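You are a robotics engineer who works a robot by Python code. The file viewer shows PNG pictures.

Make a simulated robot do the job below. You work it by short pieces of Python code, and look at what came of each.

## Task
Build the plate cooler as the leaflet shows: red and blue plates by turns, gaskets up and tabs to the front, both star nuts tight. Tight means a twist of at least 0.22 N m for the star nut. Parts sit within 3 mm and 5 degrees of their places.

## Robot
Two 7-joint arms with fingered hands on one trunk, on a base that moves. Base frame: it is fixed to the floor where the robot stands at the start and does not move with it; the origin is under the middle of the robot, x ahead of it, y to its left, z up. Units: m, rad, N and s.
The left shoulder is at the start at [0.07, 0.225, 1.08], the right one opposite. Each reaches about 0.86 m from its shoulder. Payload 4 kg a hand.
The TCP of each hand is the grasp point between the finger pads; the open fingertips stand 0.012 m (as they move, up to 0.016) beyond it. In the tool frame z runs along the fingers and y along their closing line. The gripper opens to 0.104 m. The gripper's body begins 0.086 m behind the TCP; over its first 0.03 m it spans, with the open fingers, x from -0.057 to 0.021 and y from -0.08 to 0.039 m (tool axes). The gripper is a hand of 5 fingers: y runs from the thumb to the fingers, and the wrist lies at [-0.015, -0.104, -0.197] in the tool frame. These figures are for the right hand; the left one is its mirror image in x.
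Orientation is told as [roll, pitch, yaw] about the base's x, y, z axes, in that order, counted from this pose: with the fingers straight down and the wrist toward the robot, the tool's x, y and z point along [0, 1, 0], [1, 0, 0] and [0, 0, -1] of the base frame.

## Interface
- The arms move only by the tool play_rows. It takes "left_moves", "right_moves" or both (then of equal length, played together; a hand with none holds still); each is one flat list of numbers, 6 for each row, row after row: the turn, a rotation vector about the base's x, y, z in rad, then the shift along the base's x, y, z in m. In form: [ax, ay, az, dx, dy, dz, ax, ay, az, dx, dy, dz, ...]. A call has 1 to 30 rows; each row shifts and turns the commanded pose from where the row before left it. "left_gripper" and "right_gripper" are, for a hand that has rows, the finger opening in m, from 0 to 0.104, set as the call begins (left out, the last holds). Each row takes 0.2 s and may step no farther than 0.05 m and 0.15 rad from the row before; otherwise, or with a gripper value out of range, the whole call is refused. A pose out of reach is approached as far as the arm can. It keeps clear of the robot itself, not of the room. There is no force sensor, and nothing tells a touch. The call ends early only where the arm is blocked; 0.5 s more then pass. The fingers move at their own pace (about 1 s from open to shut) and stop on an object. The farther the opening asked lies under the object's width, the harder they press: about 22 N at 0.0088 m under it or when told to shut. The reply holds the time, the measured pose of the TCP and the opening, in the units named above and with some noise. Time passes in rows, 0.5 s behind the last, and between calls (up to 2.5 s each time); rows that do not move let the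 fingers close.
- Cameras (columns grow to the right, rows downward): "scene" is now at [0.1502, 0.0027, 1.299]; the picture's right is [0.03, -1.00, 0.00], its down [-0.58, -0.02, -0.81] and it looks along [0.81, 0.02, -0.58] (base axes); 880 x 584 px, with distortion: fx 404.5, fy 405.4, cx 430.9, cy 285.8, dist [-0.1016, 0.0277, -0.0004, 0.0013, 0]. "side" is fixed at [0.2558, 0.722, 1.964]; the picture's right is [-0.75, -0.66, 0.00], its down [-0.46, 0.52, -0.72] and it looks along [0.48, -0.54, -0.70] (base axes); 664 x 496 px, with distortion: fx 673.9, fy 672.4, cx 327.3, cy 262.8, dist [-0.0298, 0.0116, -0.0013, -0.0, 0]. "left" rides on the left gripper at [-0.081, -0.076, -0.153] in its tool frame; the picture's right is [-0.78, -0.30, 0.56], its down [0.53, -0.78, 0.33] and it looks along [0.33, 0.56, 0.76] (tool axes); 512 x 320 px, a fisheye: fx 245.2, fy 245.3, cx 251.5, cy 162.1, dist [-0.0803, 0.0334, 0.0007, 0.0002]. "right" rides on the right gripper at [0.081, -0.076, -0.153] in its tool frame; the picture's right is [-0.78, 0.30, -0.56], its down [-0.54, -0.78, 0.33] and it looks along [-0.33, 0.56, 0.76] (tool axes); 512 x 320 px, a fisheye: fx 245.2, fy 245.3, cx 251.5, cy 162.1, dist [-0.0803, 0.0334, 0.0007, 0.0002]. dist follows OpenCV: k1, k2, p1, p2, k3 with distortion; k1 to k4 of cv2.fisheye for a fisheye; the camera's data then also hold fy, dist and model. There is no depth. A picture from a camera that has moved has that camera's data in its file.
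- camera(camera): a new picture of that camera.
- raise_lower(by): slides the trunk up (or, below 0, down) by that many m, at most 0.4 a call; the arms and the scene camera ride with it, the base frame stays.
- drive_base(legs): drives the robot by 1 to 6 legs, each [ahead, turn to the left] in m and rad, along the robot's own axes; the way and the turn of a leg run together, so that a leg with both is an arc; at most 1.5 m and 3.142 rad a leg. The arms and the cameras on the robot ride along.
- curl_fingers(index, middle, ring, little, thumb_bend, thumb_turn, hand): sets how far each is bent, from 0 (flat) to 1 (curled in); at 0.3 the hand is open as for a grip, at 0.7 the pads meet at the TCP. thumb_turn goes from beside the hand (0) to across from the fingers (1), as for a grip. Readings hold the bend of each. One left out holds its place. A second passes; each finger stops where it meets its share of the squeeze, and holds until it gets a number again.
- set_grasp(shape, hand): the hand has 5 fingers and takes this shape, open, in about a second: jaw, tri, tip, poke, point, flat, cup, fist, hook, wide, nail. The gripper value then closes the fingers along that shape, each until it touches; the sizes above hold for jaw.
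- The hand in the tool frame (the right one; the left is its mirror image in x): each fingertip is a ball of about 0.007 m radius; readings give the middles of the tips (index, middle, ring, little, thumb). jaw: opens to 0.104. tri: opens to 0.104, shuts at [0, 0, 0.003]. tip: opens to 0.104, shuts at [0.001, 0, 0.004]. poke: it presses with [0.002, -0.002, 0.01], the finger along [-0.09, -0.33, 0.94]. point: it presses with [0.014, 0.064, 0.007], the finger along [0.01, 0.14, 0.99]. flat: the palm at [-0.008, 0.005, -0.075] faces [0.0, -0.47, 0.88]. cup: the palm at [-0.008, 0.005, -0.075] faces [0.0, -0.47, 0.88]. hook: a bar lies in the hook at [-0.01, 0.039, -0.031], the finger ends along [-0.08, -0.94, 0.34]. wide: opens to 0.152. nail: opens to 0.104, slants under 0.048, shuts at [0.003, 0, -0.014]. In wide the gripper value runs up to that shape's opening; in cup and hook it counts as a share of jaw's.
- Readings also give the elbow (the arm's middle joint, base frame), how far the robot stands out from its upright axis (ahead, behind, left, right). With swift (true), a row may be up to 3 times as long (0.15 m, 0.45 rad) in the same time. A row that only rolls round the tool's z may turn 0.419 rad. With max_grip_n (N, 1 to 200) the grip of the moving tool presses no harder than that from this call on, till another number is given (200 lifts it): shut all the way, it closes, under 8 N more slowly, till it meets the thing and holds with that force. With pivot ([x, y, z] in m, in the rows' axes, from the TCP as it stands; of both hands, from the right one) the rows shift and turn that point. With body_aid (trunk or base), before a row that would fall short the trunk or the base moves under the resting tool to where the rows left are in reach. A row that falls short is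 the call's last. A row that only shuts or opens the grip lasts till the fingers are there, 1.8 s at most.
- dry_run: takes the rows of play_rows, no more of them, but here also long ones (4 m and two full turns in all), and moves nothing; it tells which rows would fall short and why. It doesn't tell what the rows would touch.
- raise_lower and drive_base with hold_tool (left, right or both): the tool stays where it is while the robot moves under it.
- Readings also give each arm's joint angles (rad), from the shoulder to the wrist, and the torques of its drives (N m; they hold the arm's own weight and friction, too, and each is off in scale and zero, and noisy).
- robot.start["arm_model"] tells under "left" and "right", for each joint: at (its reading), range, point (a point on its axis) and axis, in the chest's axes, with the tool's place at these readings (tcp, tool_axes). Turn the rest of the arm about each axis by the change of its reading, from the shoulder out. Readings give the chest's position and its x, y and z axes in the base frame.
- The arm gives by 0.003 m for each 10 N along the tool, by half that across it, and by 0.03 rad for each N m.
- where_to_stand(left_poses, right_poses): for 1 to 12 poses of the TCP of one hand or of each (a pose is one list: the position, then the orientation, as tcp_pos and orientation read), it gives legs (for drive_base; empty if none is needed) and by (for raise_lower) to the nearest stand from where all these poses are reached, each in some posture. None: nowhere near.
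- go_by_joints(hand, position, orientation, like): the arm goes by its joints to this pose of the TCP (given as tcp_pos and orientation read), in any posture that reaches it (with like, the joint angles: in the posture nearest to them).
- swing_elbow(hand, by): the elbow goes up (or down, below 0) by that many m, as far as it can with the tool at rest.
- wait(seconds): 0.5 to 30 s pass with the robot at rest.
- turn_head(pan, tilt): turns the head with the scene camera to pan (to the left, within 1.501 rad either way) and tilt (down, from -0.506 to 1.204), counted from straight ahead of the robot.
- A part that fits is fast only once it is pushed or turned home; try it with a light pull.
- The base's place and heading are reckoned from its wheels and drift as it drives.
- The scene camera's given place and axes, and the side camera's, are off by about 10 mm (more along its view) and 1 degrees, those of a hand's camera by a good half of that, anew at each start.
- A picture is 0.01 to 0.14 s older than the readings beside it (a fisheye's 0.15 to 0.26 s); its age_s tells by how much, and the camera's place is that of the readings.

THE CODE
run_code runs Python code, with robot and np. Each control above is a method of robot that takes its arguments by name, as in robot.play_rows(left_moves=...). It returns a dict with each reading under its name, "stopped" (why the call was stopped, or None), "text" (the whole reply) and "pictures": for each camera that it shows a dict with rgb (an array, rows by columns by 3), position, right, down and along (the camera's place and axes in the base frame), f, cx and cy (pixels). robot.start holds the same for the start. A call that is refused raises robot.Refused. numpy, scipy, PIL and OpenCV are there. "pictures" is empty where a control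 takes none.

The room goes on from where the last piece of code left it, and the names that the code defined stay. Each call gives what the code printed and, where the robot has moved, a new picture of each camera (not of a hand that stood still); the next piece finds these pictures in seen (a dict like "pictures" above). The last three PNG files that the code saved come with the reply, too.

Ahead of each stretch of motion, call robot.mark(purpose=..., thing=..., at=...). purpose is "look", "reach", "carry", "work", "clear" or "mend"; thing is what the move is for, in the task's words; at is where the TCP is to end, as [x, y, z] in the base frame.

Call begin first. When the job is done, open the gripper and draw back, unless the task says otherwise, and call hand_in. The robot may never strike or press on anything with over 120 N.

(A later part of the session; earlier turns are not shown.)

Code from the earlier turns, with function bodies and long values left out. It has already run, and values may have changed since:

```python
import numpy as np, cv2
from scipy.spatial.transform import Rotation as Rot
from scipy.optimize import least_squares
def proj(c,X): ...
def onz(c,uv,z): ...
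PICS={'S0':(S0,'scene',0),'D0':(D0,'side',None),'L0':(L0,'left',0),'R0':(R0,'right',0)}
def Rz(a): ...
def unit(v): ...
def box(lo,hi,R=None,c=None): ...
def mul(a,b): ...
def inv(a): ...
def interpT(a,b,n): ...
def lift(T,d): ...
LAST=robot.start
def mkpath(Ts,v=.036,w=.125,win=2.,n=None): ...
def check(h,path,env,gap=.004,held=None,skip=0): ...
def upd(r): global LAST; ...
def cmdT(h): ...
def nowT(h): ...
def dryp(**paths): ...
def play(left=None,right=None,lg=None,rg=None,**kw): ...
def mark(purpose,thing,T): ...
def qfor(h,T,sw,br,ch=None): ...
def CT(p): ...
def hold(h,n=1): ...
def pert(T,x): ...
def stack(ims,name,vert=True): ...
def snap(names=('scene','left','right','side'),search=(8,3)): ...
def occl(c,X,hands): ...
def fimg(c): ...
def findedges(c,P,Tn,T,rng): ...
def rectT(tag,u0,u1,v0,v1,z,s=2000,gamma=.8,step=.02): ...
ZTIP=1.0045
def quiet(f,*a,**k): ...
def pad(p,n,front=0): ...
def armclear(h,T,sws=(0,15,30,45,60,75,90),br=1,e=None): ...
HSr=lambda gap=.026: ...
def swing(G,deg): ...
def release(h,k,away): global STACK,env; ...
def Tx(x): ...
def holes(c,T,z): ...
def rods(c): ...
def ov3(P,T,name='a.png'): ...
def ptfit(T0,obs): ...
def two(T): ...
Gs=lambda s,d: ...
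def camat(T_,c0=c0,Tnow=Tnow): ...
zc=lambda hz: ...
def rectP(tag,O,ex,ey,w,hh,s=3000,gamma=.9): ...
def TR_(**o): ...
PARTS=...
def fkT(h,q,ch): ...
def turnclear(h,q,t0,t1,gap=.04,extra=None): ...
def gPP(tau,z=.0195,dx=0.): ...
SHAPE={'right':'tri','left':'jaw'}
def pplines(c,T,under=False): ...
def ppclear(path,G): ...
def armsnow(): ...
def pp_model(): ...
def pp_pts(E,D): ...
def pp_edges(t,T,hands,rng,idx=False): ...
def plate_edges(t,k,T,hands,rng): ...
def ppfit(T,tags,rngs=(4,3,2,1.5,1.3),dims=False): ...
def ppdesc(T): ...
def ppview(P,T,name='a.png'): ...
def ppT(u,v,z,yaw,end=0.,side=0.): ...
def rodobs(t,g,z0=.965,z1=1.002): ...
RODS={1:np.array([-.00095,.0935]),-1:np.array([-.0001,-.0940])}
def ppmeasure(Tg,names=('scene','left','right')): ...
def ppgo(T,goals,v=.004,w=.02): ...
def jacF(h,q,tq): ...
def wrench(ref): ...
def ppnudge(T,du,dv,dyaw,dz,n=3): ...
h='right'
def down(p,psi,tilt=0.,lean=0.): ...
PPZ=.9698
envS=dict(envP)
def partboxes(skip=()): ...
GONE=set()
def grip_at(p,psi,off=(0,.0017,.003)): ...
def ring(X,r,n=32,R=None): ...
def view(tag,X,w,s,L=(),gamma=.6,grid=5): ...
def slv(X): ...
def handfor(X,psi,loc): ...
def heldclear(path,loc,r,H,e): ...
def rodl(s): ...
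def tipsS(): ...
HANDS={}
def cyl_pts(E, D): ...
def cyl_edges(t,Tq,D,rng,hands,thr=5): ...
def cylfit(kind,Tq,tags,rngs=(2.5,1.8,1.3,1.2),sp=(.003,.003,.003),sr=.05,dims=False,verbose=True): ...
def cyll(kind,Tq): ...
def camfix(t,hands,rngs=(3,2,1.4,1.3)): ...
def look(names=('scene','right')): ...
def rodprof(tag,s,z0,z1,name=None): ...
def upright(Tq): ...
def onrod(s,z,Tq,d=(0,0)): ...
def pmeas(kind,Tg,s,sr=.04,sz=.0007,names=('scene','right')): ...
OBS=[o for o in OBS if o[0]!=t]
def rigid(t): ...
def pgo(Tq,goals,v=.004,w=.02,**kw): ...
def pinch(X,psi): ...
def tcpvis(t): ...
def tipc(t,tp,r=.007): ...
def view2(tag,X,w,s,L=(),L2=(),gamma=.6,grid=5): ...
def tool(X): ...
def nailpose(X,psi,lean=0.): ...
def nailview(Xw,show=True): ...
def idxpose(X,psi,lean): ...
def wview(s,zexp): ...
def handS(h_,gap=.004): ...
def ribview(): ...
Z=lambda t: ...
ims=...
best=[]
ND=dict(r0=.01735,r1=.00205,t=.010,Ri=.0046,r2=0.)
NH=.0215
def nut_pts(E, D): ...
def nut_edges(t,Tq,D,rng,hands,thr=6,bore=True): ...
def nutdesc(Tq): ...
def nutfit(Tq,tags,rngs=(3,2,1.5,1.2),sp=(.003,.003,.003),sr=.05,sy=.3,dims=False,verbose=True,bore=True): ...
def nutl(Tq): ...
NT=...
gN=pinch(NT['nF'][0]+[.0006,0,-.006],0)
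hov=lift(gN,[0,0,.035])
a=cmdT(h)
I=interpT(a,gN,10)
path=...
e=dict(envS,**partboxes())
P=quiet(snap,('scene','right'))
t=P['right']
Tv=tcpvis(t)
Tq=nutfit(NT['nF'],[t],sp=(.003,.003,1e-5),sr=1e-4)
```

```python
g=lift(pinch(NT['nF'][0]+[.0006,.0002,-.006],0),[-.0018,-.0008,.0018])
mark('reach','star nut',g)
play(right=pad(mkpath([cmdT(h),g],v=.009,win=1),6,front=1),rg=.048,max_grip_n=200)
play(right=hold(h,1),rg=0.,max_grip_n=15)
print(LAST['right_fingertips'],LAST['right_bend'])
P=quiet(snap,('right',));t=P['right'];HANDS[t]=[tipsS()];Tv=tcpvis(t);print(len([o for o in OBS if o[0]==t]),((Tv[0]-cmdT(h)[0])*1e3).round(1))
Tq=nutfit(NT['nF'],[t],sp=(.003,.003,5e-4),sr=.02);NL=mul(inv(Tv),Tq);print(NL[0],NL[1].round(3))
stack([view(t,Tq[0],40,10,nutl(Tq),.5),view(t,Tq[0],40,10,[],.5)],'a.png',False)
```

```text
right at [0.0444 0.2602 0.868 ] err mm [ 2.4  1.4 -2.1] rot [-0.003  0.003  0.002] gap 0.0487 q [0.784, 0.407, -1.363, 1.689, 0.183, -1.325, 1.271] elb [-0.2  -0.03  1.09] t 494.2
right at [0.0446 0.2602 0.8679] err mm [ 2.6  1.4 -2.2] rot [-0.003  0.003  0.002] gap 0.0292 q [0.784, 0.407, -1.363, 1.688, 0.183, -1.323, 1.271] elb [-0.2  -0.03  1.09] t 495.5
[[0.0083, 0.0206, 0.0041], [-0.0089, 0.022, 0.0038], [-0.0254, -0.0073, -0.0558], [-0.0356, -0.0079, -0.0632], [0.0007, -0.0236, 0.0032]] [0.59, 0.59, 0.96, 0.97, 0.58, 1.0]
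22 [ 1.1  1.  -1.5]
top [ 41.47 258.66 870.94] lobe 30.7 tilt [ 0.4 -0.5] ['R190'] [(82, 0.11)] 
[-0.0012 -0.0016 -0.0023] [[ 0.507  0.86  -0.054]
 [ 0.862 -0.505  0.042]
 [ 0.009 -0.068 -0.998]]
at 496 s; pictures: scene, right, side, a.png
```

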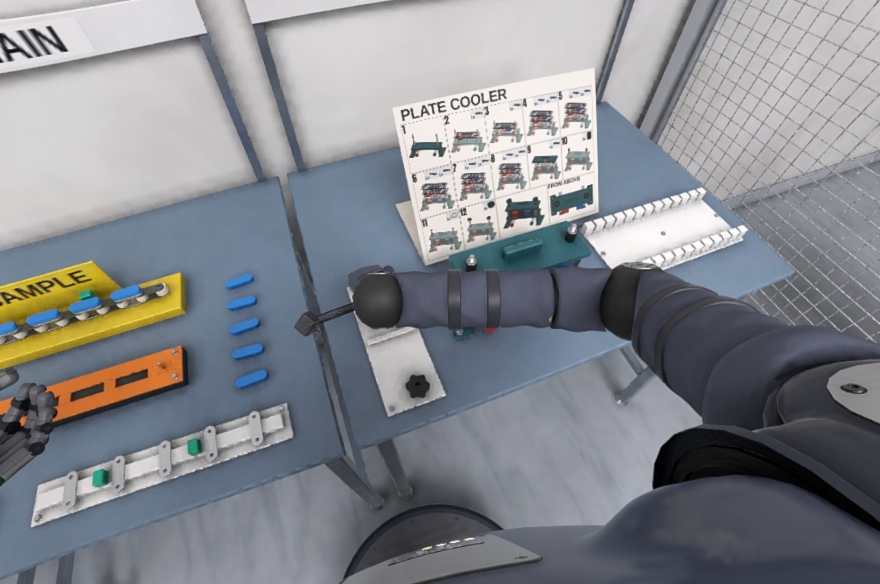

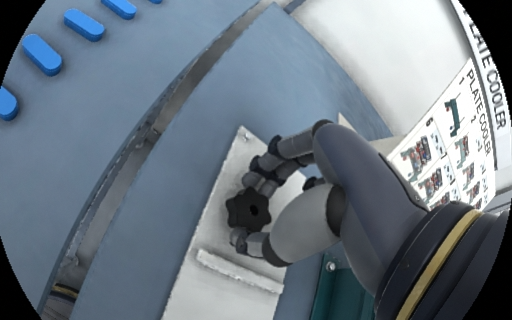

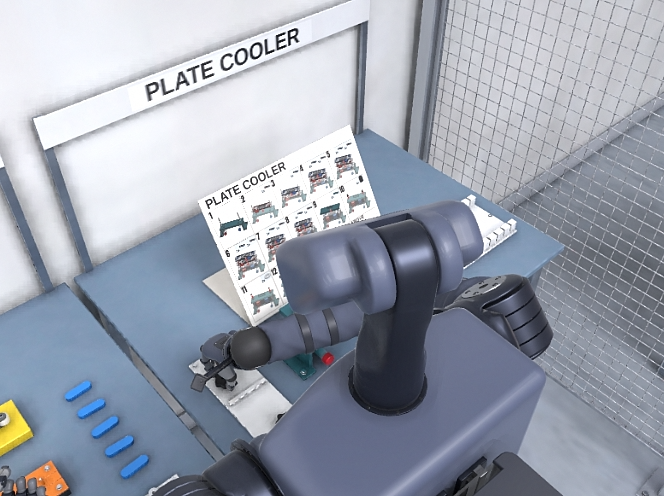

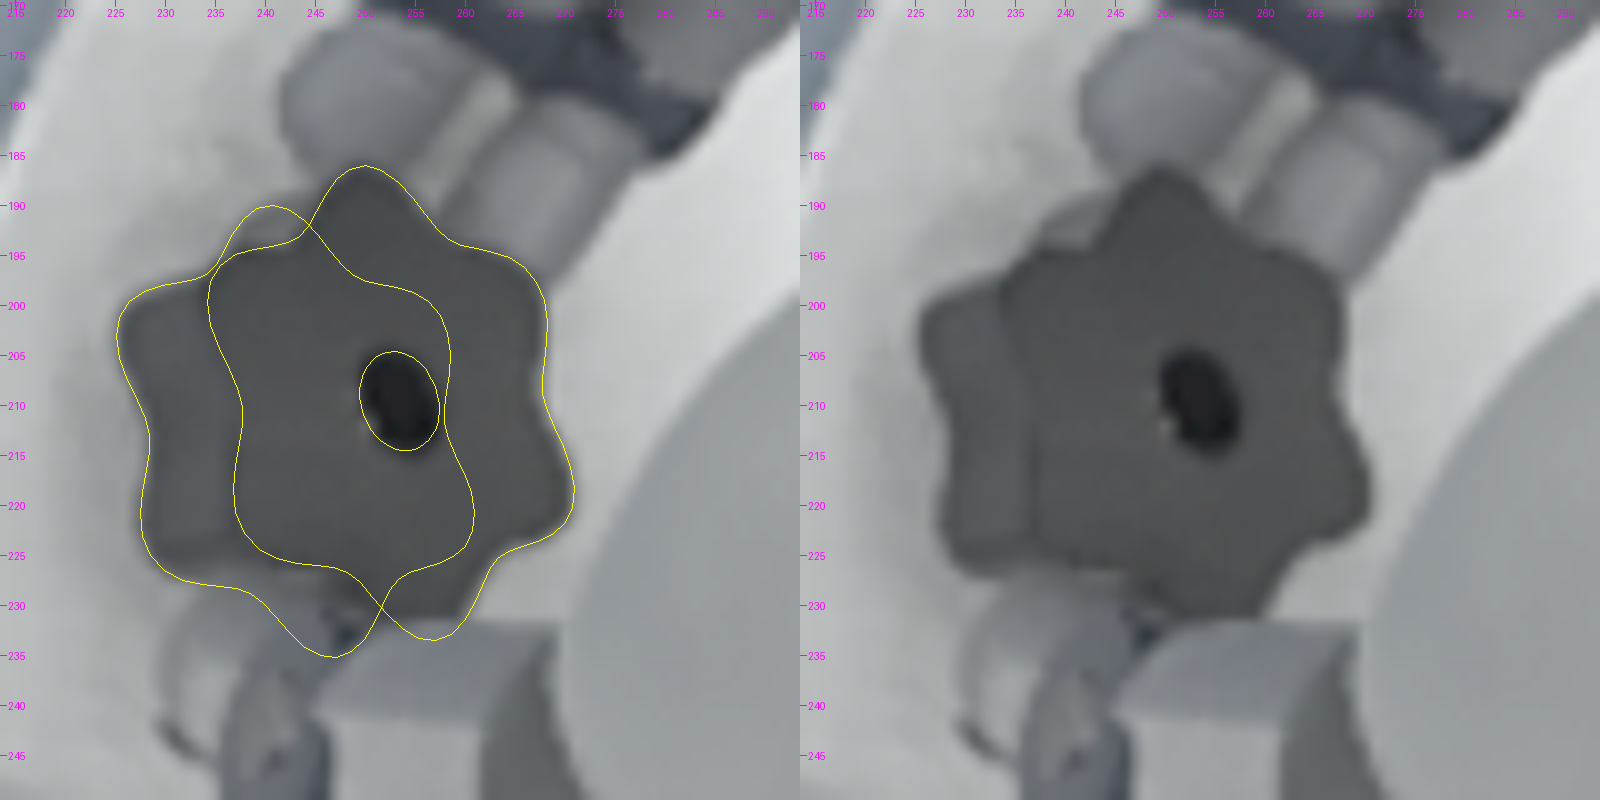

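```python
def nutgoal(s,ztop,psi,d=(0,0)):
    # nut upright on rod s, turned so that the hand's yaw is psi
    return np.array([RODS[s][0]+d[0],RODS[s][1]+d[1],ztop]),Rz(np.radians(psi+NOFF))
def handpsi(Th): return np.degrees(np.arctan2(Th[1][1,1],Th[1][0,1]))
NOFF=np.degrees(np.arctan2(Tq[1][1,0],Tq[1][0,0]))-handpsi(Tv);print(NOFF)
a=cmdT(h)
for p0,p1 in((120,-60),(140,-80),(160,-100),(175,-120)):
    hv=mul(nutgoal(-1,1.031,p0),inv(NL));I=interpT(a,hv,10)
    ch=[a,lift(a,[0,0,.06]),(np.array([.03,.2,1.05]),I[2][1]),(np.array([.01,.05,1.07]),I[6][1]),hv]+[mul(nutgoal(-1,1.025,p),inv(NL)) for p in np.linspace(p0,p1,13)[1:]]
    print(p0,p1,dryp(right=ch)[:400])
for psi in range(160,-121,-40): print(psi,[qfor(h,mul(nutgoal(-1,1.025,psi),inv(NL)),sw,1) for sw in(70,)])
```

```text
30.401951856894446
120 -60 every row is in reach
140 -80 every row is in reach
160 -100 every row is in reach
175 -120 every row is in reach
160 [(array([ 1.1729,  0.8379, -1.1333,  1.0546,  1.675 , -2.1338, -2.5721]), np.float64(-0.12668667819190205))]
120 [(array([ 1.0812,  1.008 , -1.0581,  1.1529,  1.9472, -1.8096, -1.9942]), np.float64(0.19755261962994175))]
80 [(array([ 0.7578,  1.2079, -0.771 ,  1.4489,  1.9725, -1.3494, -1.3985]), np.float64(0.6577273866830315))]
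40 [(array([ 0.2003,  1.2886, -0.2599,  1.7871,  1.59  , -0.9508, -0.5678]), np.float64(0.726185540207203))]
0 [(array([ 0.1069,  1.2591, -0.2144,  2.0353,  0.8612, -1.0389,  0.5505]), np.float64(0.47797437817875466))]
-40 [(array([ 0.5332,  1.151 , -0.6583,  2.0726,  0.5325, -1.5723,  1.3305]), np.float64(0.43486483174646984))]
-80 [(array([ 0.8579,  0.9712, -0.9477,  1.8765,  0.5886, -2.0421,  1.916 ]), np.float64(-0.034958328468482236))]
-120 [(array([ 1.0344,  0.838 , -1.0634,  1.5516,  0.8839, -2.2697,  2.5148]), np.float64(-0.262558859072052))]
at 496 s; pictures: scene, side
```

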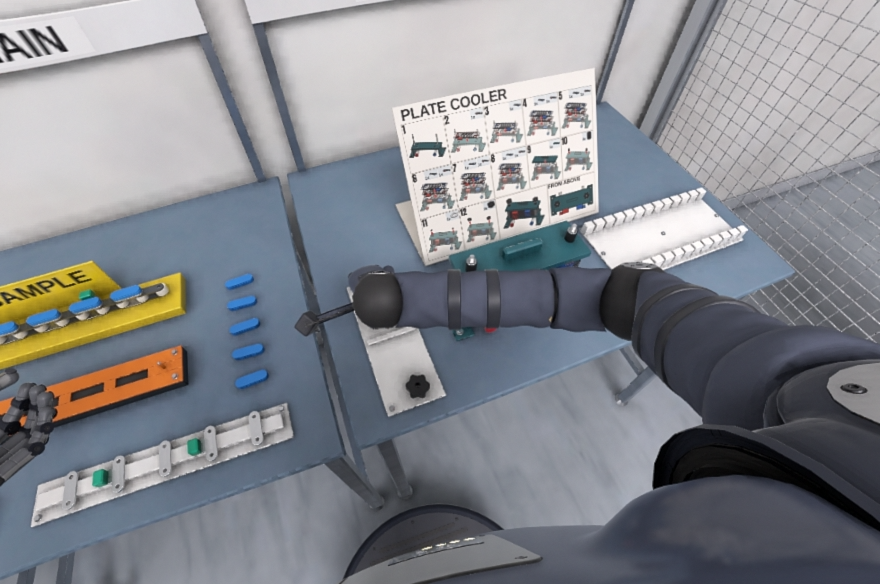

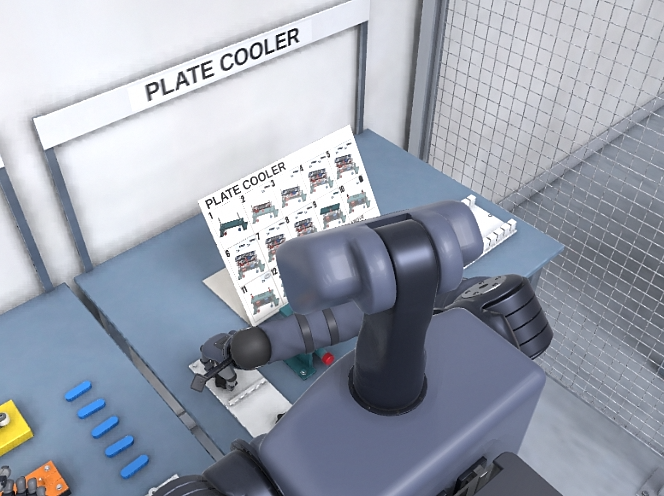

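```python
GONE.add('nF')
E_=np.array([.0018,.001,-.002]);hv=lift(mul(nutgoal(-1,ZTIP+NH+.004,105),inv(NL)),-E_);I=interpT(a,hv,10)
path=mkpath([a,lift(a,[0,0,.03]),(np.array([.04,.235,.99]),I[2][1]),(np.array([.025,.13,1.065]),I[5][1]),(hv[0]+[0,.04,.022],I[9][1]),lift(hv,[0,0,.012]),hv],v=[.015,.036,.036,.036,.02,.005],w=.14,win=2)
e=dict(envS,**partboxes())
print(len(path),check(h,path,e,.03,skip=2),heldclear(path[4:-4],NL[0]+[0,0,.0215],.02,.0215,e),dryp(right=path))
mark('carry','star nut',lift(hv,[0,0,-.005]))
play(right=path)
def nmeas(Tg,s,sz=.001,sr=.02,sy=.1,rngs=(3,2,1.5,1.2),names=('scene','right')):
    P=look(names);t=P['right'];Tv=tcpvis(t)
    if Tg is None: Tg=mul(Tv,NL)
    for t_ in P.values(): HANDS[t_]=[tipsS()+np.r_[Tv[0]-nowT(h)[0],0]]
    Tq=nutfit(Tg,list(P.values()),rngs=rngs,sp=(.002,.002,sz),sr=sr,sy=sy)
    for t_ in P.values(): nutfit(Tq,[t_],rngs=(1.5,1.2),sp=(.002,.002,.0001),sr=.005)
    B=Tq[0]-Tq[1][:,2]*NH;print('bottom off the rod mm',((B[:2]-RODS[s])*1e3).round(2),'over tip %.1f'%((B[2]-ZTIP)*1e3),'vis-cmd',((Tv[0]-cmdT(h)[0])*1e3).round(1),'in hand',mul(inv(Tv),Tq)[0])
    L=nutl(Tq)+[ring([*RODS[s],PPZ],.0085),ring([*RODS[s],PPZ+.0216],.008)];X=Tq[0]-[0,0,.014]
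    stack([view(t,X,42,10,L,.55),view(P['scene'],X,24,17.5,L,.55)],'a.png',False);stack([view(t,X,42,10,[],.55),view(P['scene'],X,24,17.5,[],.55)],'b.png',False);return Tq,P
Tq,P=nmeas(None,-1)
```

```text
23 ((np.float64(0.0195), 'rodR', 22), (9, None, 0)) (0.0133, 'rodR') every row is in reach
right at [-0.001  -0.0922  1.0316] err mm [2.3 1.5 1.9] rot [ 0.    -0.004 -0.   ] gap 0.0265 q [1.1, 1.114, -1.126, 1.253, 2.058, -1.614, -1.789] elb [-0.28 -0.2   1.24] t 500.1
('S191', (84, 178, np.float64(0.1)), array([ 0.0009,  0.0008,  0.0005,  0.0001, -0.0008,  0.0005]))
('R191', (10, 125, np.float64(0.11)), array([ 0.0036, -0.0033,  0.0006, -0.0006,  0.0005, -0.0046]))
top [  -0.3   -91.06 1026.86] lobe 133.0 tilt [-3.4  4.4] ['S191', 'R191'] [(17, 0.55), (65, 0.31)] 
top [  -0.53  -90.99 1026.86] lobe 143.8 tilt [-4.1  3.6] ['S191'] [(18, 0.16)] 
top [  -0.38  -91.11 1026.88] lobe 132.3 tilt [-3.4  4.6] ['R191'] [(62, 0.28)] 
bottom off the rod mm [1.07 1.29] over tip 1.0 vis-cmd [ 2.8  2.3 -1.1] in hand [-0.0002  0.0001  0.0018]
at 500 s; pictures: scene, right, side, a.png, b.png
```

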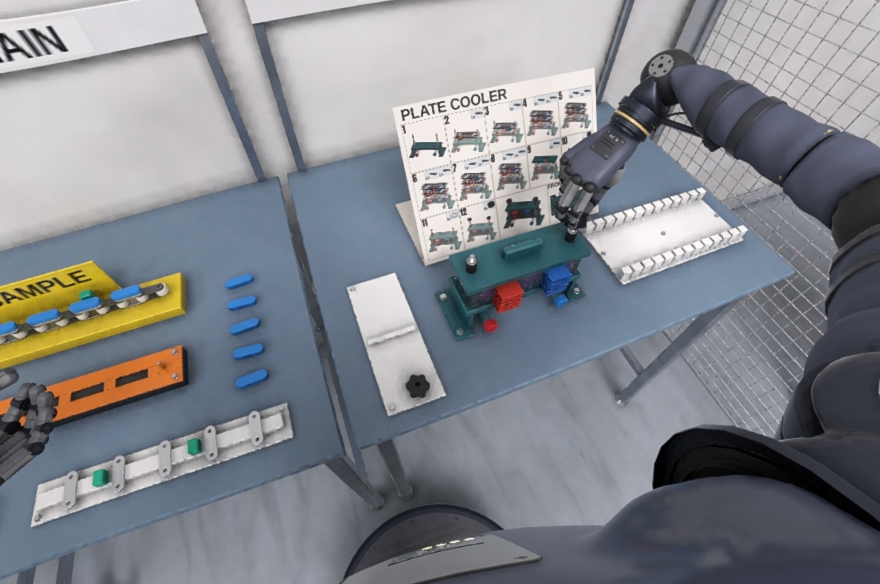

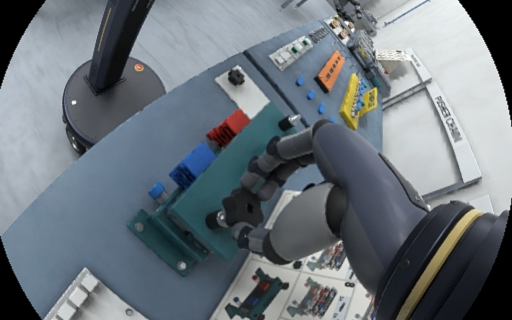

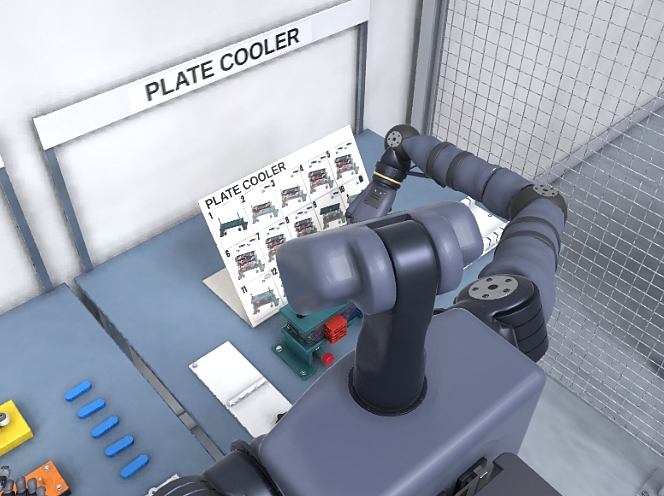

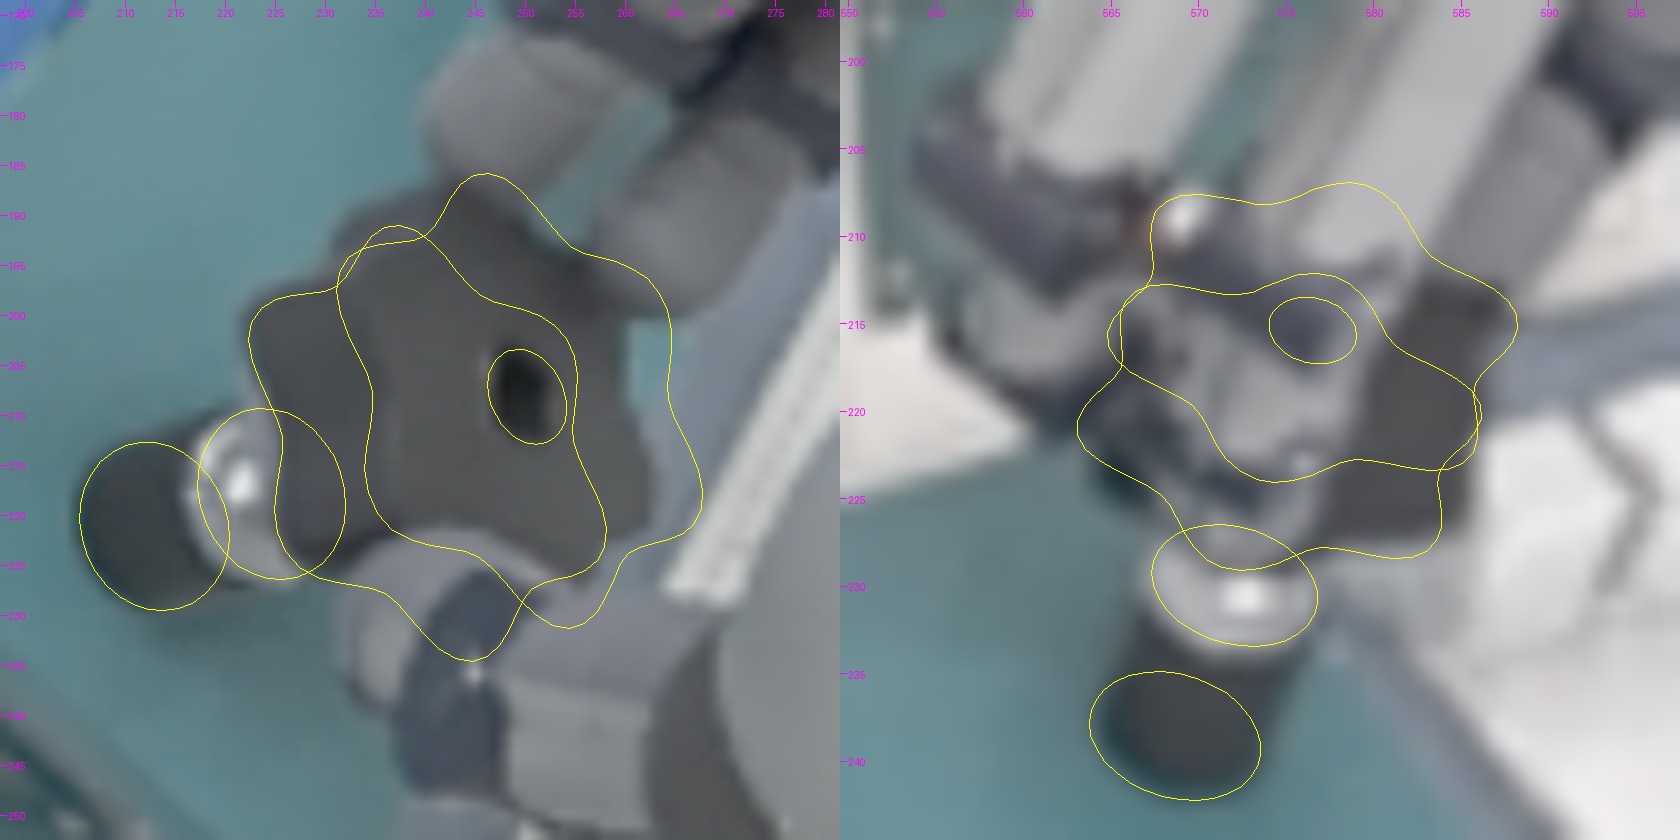

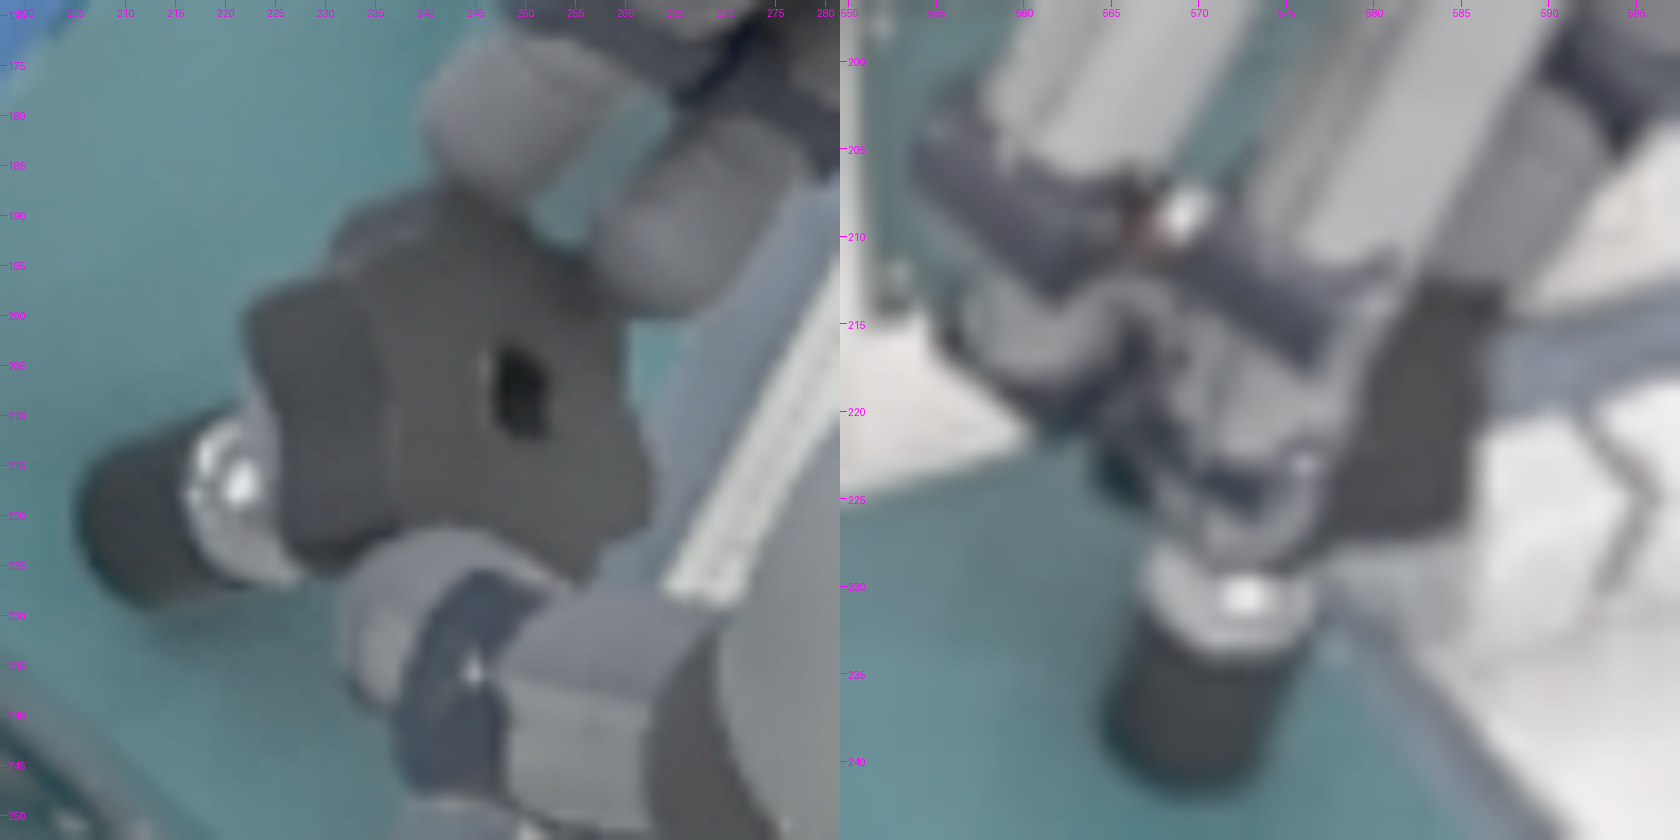

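```python
t=P['right'];Tv=tcpvis(t);print(LAST['right_fingertips'],LAST['right_bend'])
T0=mul(Tv,NL);res=[]
for ax in(-25,-12,0,12,25):
    for ay in(-25,-12,0,12,25):
        R_=Rot.from_rotvec(Tv[1]@np.radians([ax,ay,0])).as_matrix()@T0[1];X=onz(CT(t),(249.6,207.9),T0[0][2]-.003)
        Tq_=nutfit((X,R_),[t],sp=(.002,.002,.002),sr=.15,sy=.15,verbose=False);res.append((nutfit.cost[0][1],nutfit.cost[0][0],Tq_))
res.sort(key=lambda r:r[0]-r[1]*.003)
for r in res[:5]: print(r[:2],nutdesc(r[2]),mul(inv(Tv),r[2])[0],np.degrees(mul(inv(Tv),r[2])[1][:2,2]).round(1))
Tq=res[0][2];X=Tq[0]-[0,0,.014];L=nutl(Tq)+[ring([*RODS[-1],ZTIP],.0035)]
stack([view(t,X,42,10,L,.55),view(P['scene'],X,24,17.5,L,.55)],'a.png',False)
```

```text
[[0.0101, 0.0212, 0.0036], [-0.0088, 0.0194, 0.004], [-0.0245, -0.0036, -0.0661], [-0.0374, -0.0051, -0.0707], [-0.0005, -0.0209, 0.0028]] [0.58, 0.61, 1.0, 1.0, 0.59, 1.0]
(0.12, 85) top [   0.05  -90.38 1025.15] lobe 138.2 tilt [9.4 9.9] [-0.0006  0.0006  0.0035] [-15.    9.6]
(0.12, 85) top [   0.1   -90.31 1025.05] lobe 138.2 tilt [9.3 9.9] [-0.0007  0.0006  0.0037] [-14.9   9.7]
(0.12, 85) top [   0.05  -90.38 1025.16] lobe 138.2 tilt [9.4 9.9] [-0.0006  0.0006  0.0035] [-15.    9.7]
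(0.12, 85) top [   0.07  -90.35 1025.12] lobe 138.3 tilt [9.5 9.9] [-0.0006  0.0006  0.0036] [-15.1   9.7]
(0.13, 85) top [   0.06  -90.39 1025.16] lobe 138.2 tilt [9.5 9.9] [-0.0006  0.0006  0.0035] [-15.1   9.6]
at 500 s; pictures: a.png
```

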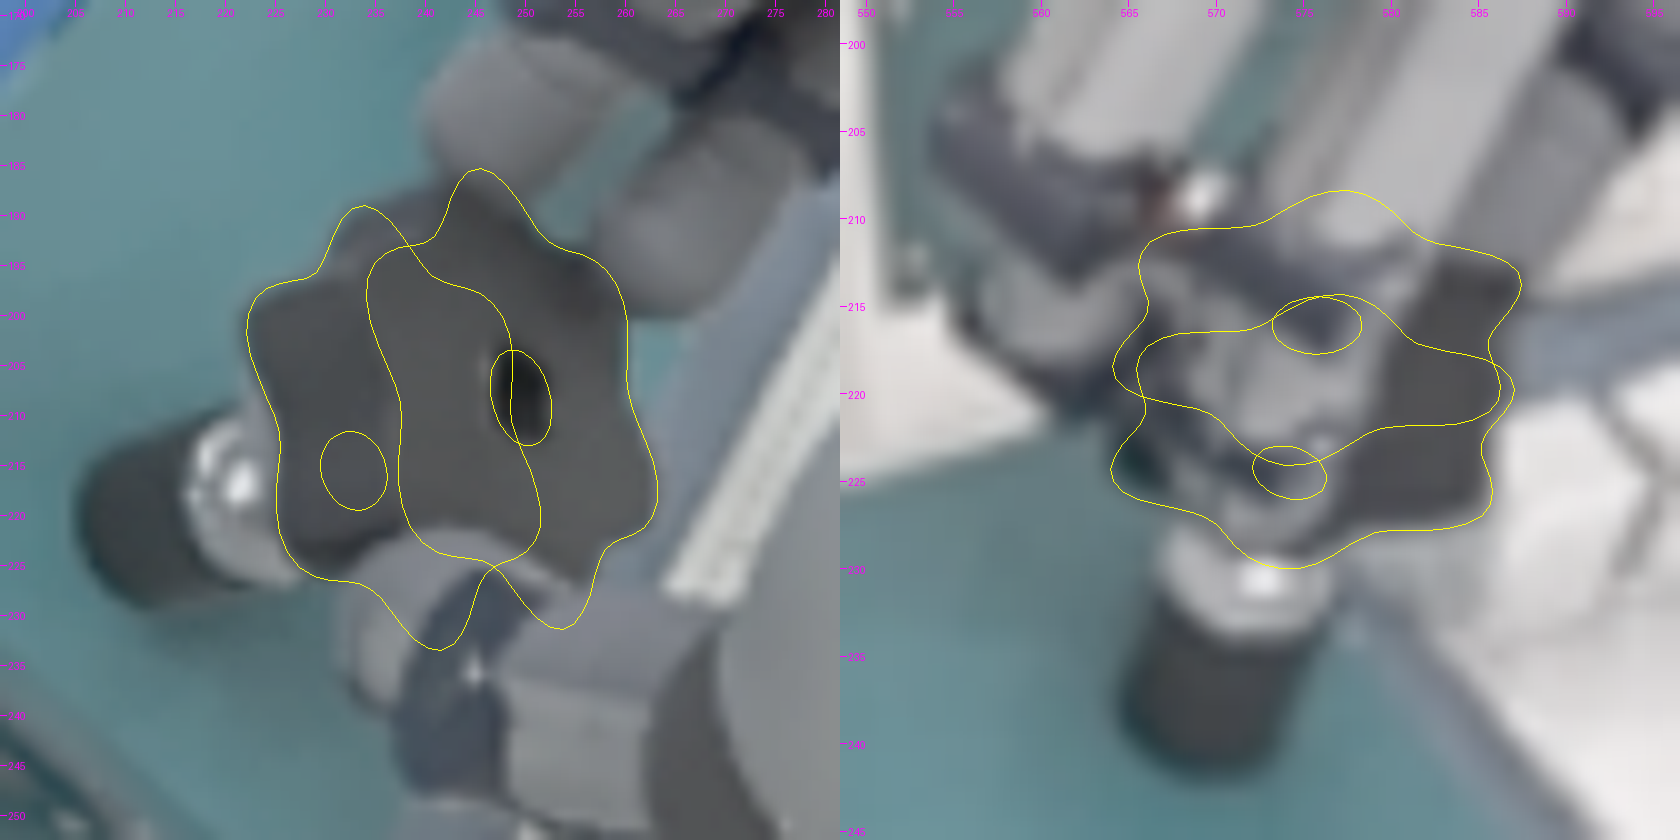

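```python
HANDS[P['scene']]=[tipsS()]
Tq=nutfit(Tq,list(P.values()),rngs=(1.5,1.2),sp=(.003,.003,.003),sr=.1,sy=.1);B=Tq[0]-Tq[1][:,2]*NH;print(B)
# hand height by the scene picture
for nm,Th in(('reading',nowT(h)),('vis',Tv)): print(nm,Th[0],proj(CT(P['scene']),np.array(LAST['right_fingertips'])[:2]@Th[1].T+Th[0]))
a=cmdT(h);G_=mul(inv(Tq),a);up=upright(Tq)
goal=(np.array([*RODS[-1],ZTIP+NH]),up);Th=mul(goal,G_);print(Th[0],Th[1].round(2),handpsi(Th))
ch=[a,Th]+[mul((goal[0],Rz(np.radians(-d))@up),G_) for d in np.arange(15,181,15)];print(dryp(right=ch))
for d in(0,45,90,135,180): print(d,qfor(h,mul((goal[0],Rz(np.radians(-d))@up),G_),75,1))
print(check(h,ch,{k:envS[k] for k in('leaf','handle','ppl','rodL')},.03))
```

```text
top [   0.1   -90.41 1025.2 ] lobe 138.2 tilt [9.7 9.7] ['S191', 'R191'] [(23, 0.33), (85, 0.12)] 
[-0.0035 -0.0941  1.0043]
reading [-0.001  -0.0922  1.0316] [[573.214  224.0207]
 [565.3573 216.2842]]
vis [-0.0006 -0.0913  1.0286] [[572.1138 225.2615]
 [564.3027 217.5194]]
[-0.0042 -0.0979  1.0292] [[-0.94 -0.28  0.21]
 [-0.23  0.95  0.22]
 [-0.26  0.16 -0.95]] 106.26342374002165
every row is in reach
0 (array([ 0.9582,  1.1991, -1.031 ,  1.2672,  2.2285, -1.5177, -2.0109]), np.float64(0.48940471165542543))
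45 (array([-0.0287,  1.3573, -0.1054,  1.7675,  1.9464, -0.8364, -1.2245]), np.float64(0.7457551337912209))
90 (array([-0.1771,  1.3172, -0.0267,  2.1301,  0.7288, -0.8255,  0.3728]), np.float64(0.38315159443973323))
135 (array([ 0.6729,  1.1508, -0.8866,  2.1373,  0.3633, -1.6234,  1.214 ]), np.float64(0.3759983717043056))
180 (array([ 1.0192,  0.8811, -1.1582,  1.7832,  0.5439, -2.1621,  1.7722]), np.float64(-0.15500002044868744))
((np.float64(0.0406), 'handle', 13), (9, None, 0))
at 500 s; pictures: scene, side
```

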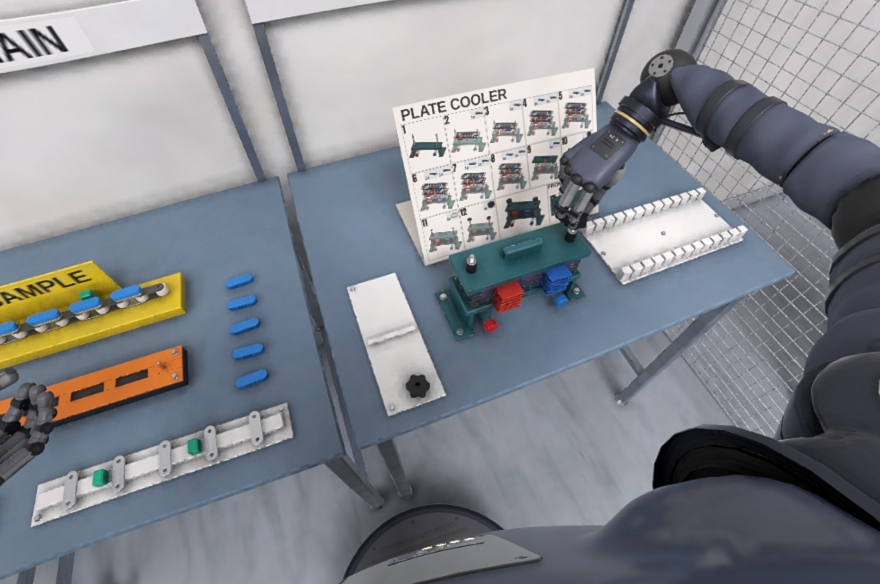

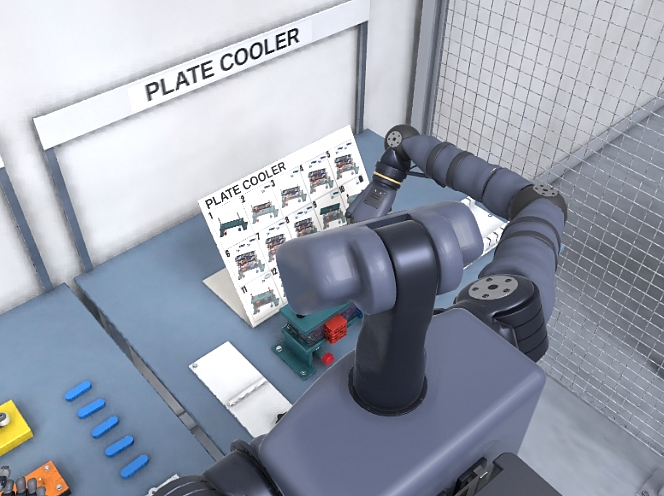

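```python
mark('mend','star nut',Th)
mid=interpT(Tq,goal,2)[1];mid=lift(mid,[0,0,.0012])
p=mkpath([a,mul(mid,G_),mul(lift(goal,[0,0,.0003]),G_)],v=.004,w=.07,win=1)
play(right=p,max_grip_n=5);print(len(p),LAST['right_fingertips'])
Tq0=Tq;NL=mul(inv(Tv),Tq)
Tq,P=nmeas(None,-1,sz=.002,sr=.1)
```

```text
right at [-0.0024 -0.0959  1.0302] err mm [1.8 2.  0.7] rot [-0.006  0.002  0.001] gap 0.0275 q [0.974, 1.199, -1.047, 1.269, 2.225, -1.515, -2.005] elb [-0.31 -0.21  1.24] t 501.6
6 [[0.0095, 0.0223, 0.0042], [-0.0086, 0.0194, 0.0037], [-0.0248, -0.0033, -0.0649], [-0.0372, -0.005, -0.0698], [-0.0002, -0.0212, 0.0026]]
('S192', (90, 180, np.float64(0.11)), array([ 0.0007,  0.0004,  0.0006, -0.0003, -0.0005,  0.0003]))
('R192', (16, 138, np.float64(0.11)), array([ 0.0008, -0.0025,  0.0014,  0.    , -0.0004, -0.0028]))
top [  -1.5   -94.89 1025.91] lobe 137.7 tilt [1.7 1.7] ['S192', 'R192'] [(14, 0.1), (88, 0.18)] 
top [  -1.11  -94.84 1025.91] lobe 139.5 tilt [1.6 1.8] ['S192'] [(14, 0.07)] 
top [  -1.53  -94.89 1025.9 ] lobe 137.6 tilt [1.6 1.7] ['R192'] [(88, 0.19)] 
bottom off the rod mm [-2.02 -1.54] over tip -0.1 vis-cmd [ 1.6  0.9 -0.4] in hand [-0.0007  0.0012  0.0037]
at 502 s; pictures: scene, right, side, a.png, b.png
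```

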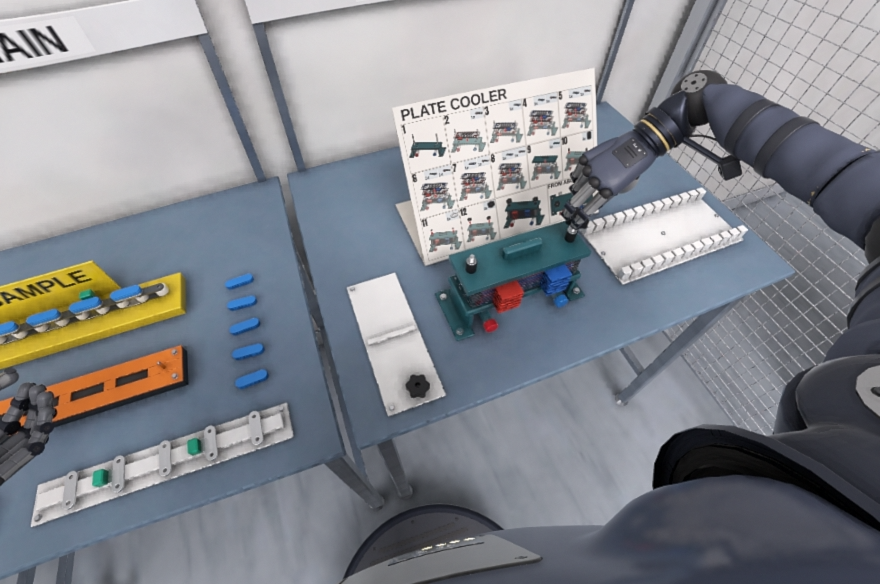

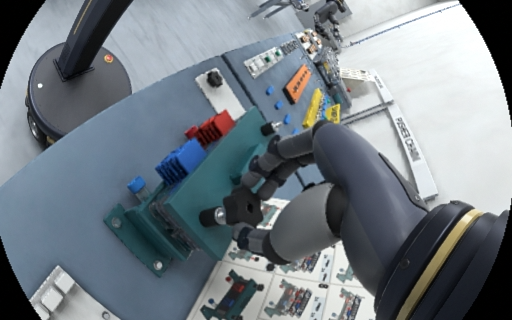

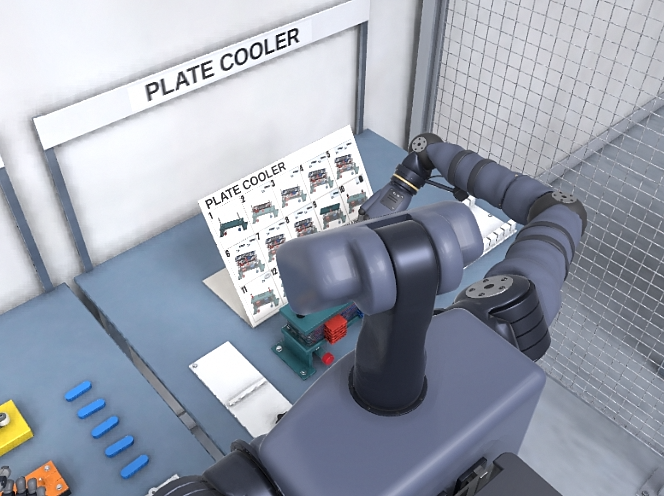

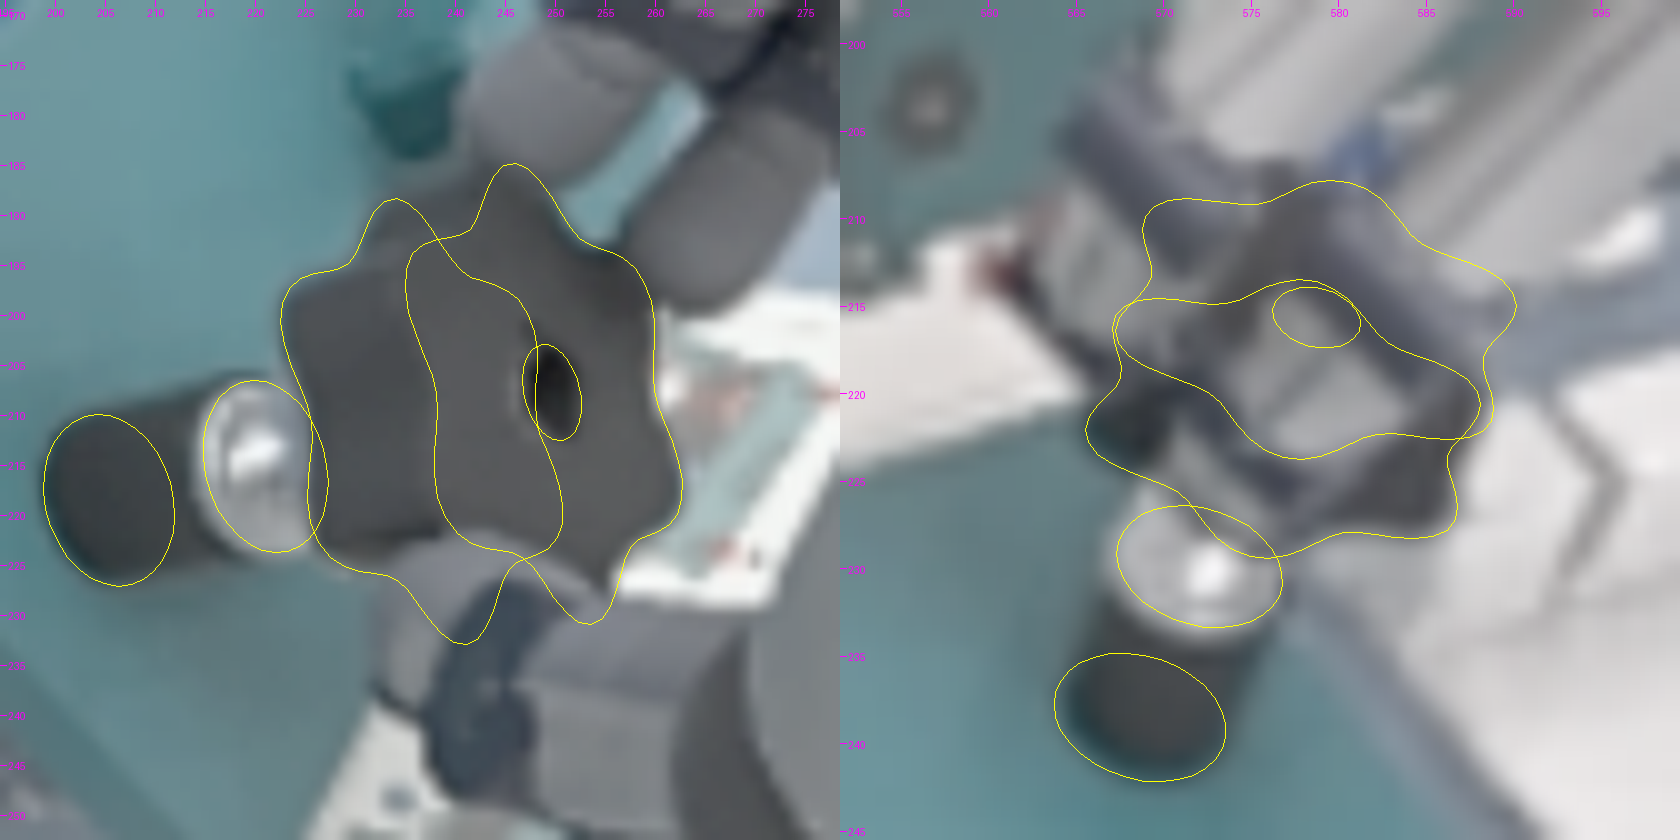

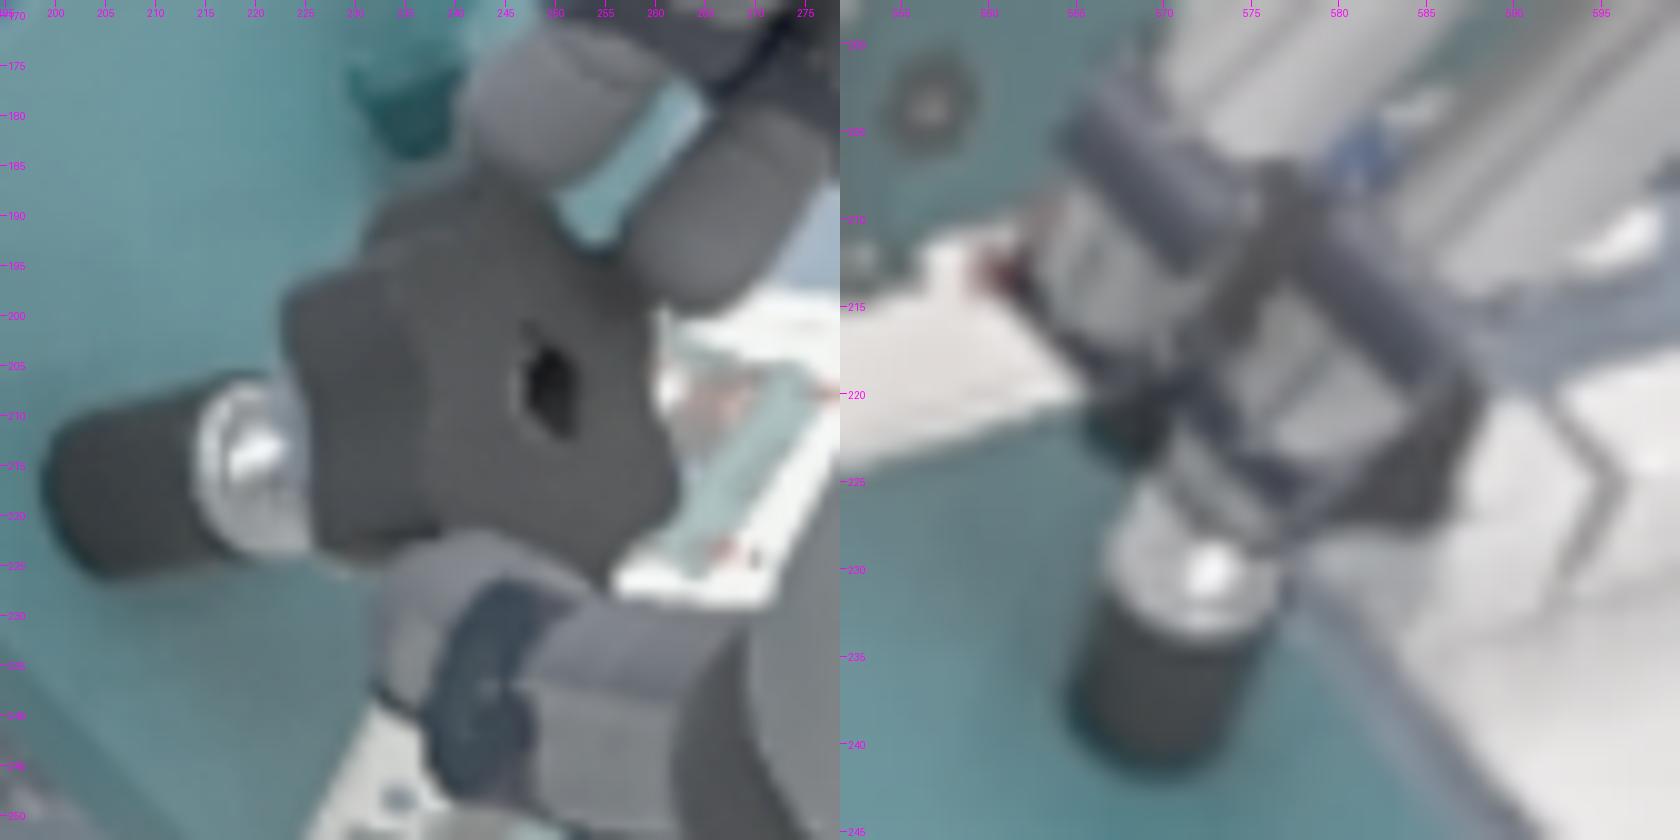

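```python
import inspect
Tq,P=nmeas(Tq,-1,sz=.002,sr=.1)
print(cmdT(h), nowT(h)[0], handpsi(cmdT(h)) if True else '')
print({k:LAST[k] for k in LAST if 'right' in k and k not in('pictures',)})
```

```text
('S193', (90, 180, np.float64(0.1)), array([ 0.0009,  0.0007,  0.0008, -0.0003, -0.0007,  0.0006]))
('R193', (16, 138, np.float64(0.09)), array([ 0.0009, -0.0026,  0.0014,  0.    , -0.0004, -0.0028]))
top [  -1.51  -94.96 1025.95] lobe 137.8 tilt [1.8 1.6] ['S193', 'R193'] [(14, 0.1), (88, 0.2)] 
top [  -1.18  -94.85 1025.95] lobe 139.4 tilt [1.8 1.7] ['S193'] [(14, 0.09)] 
top [  -1.55  -94.99 1025.94] lobe 137.8 tilt [1.8 1.6] ['R193'] [(88, 0.17)] 
bottom off the rod mm [-2.1  -1.57] over tip -0.0 vis-cmd [ 1.6  0.9 -0.4] in hand [-0.0006  0.0011  0.0036]
(array([-0.0042, -0.0979,  1.0295]), array([[-0.938 , -0.2764,  0.2092],
       [-0.2295,  0.9475,  0.2227],
       [-0.2597,  0.1609, -0.9522]])) [-0.0024 -0.0959  1.0302] 106.26342374002165
{'right_tcp_pos': [0.8271, -0.0987, 1.0348], 'right_orientation': [-0.263, -0.156, 1.723], 'right_finger_gap': 0.0275, 'right_shape': 'tri', 'right_bend': [0.58, 0.6, 1.0, 1.0, 0.59, 1.0], 'right_fingertips': [[0.0095, 0.0223, 0.0042], [-0.0086, 0.0194, 0.0037], [-0.0248, -0.0033, -0.0649], [-0.0372, -0.005, -0.0698], [-0.0002, -0.0212, 0.0026]], 'right_joint angles': [0.974, 1.199, -1.047, 1.269, 2.225, -1.515, -2.005], 'right_joint torques': [6.01, 6.08, 6.18, 0.62, 0.37, -0.03, -0.02], 'right_elbow': [0.5085, -0.1739, 1.2459], "right joints allow a turn about the tool's z of": [1.396, -1.396]}
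at 502 s; pictures: a.png, b.png
```

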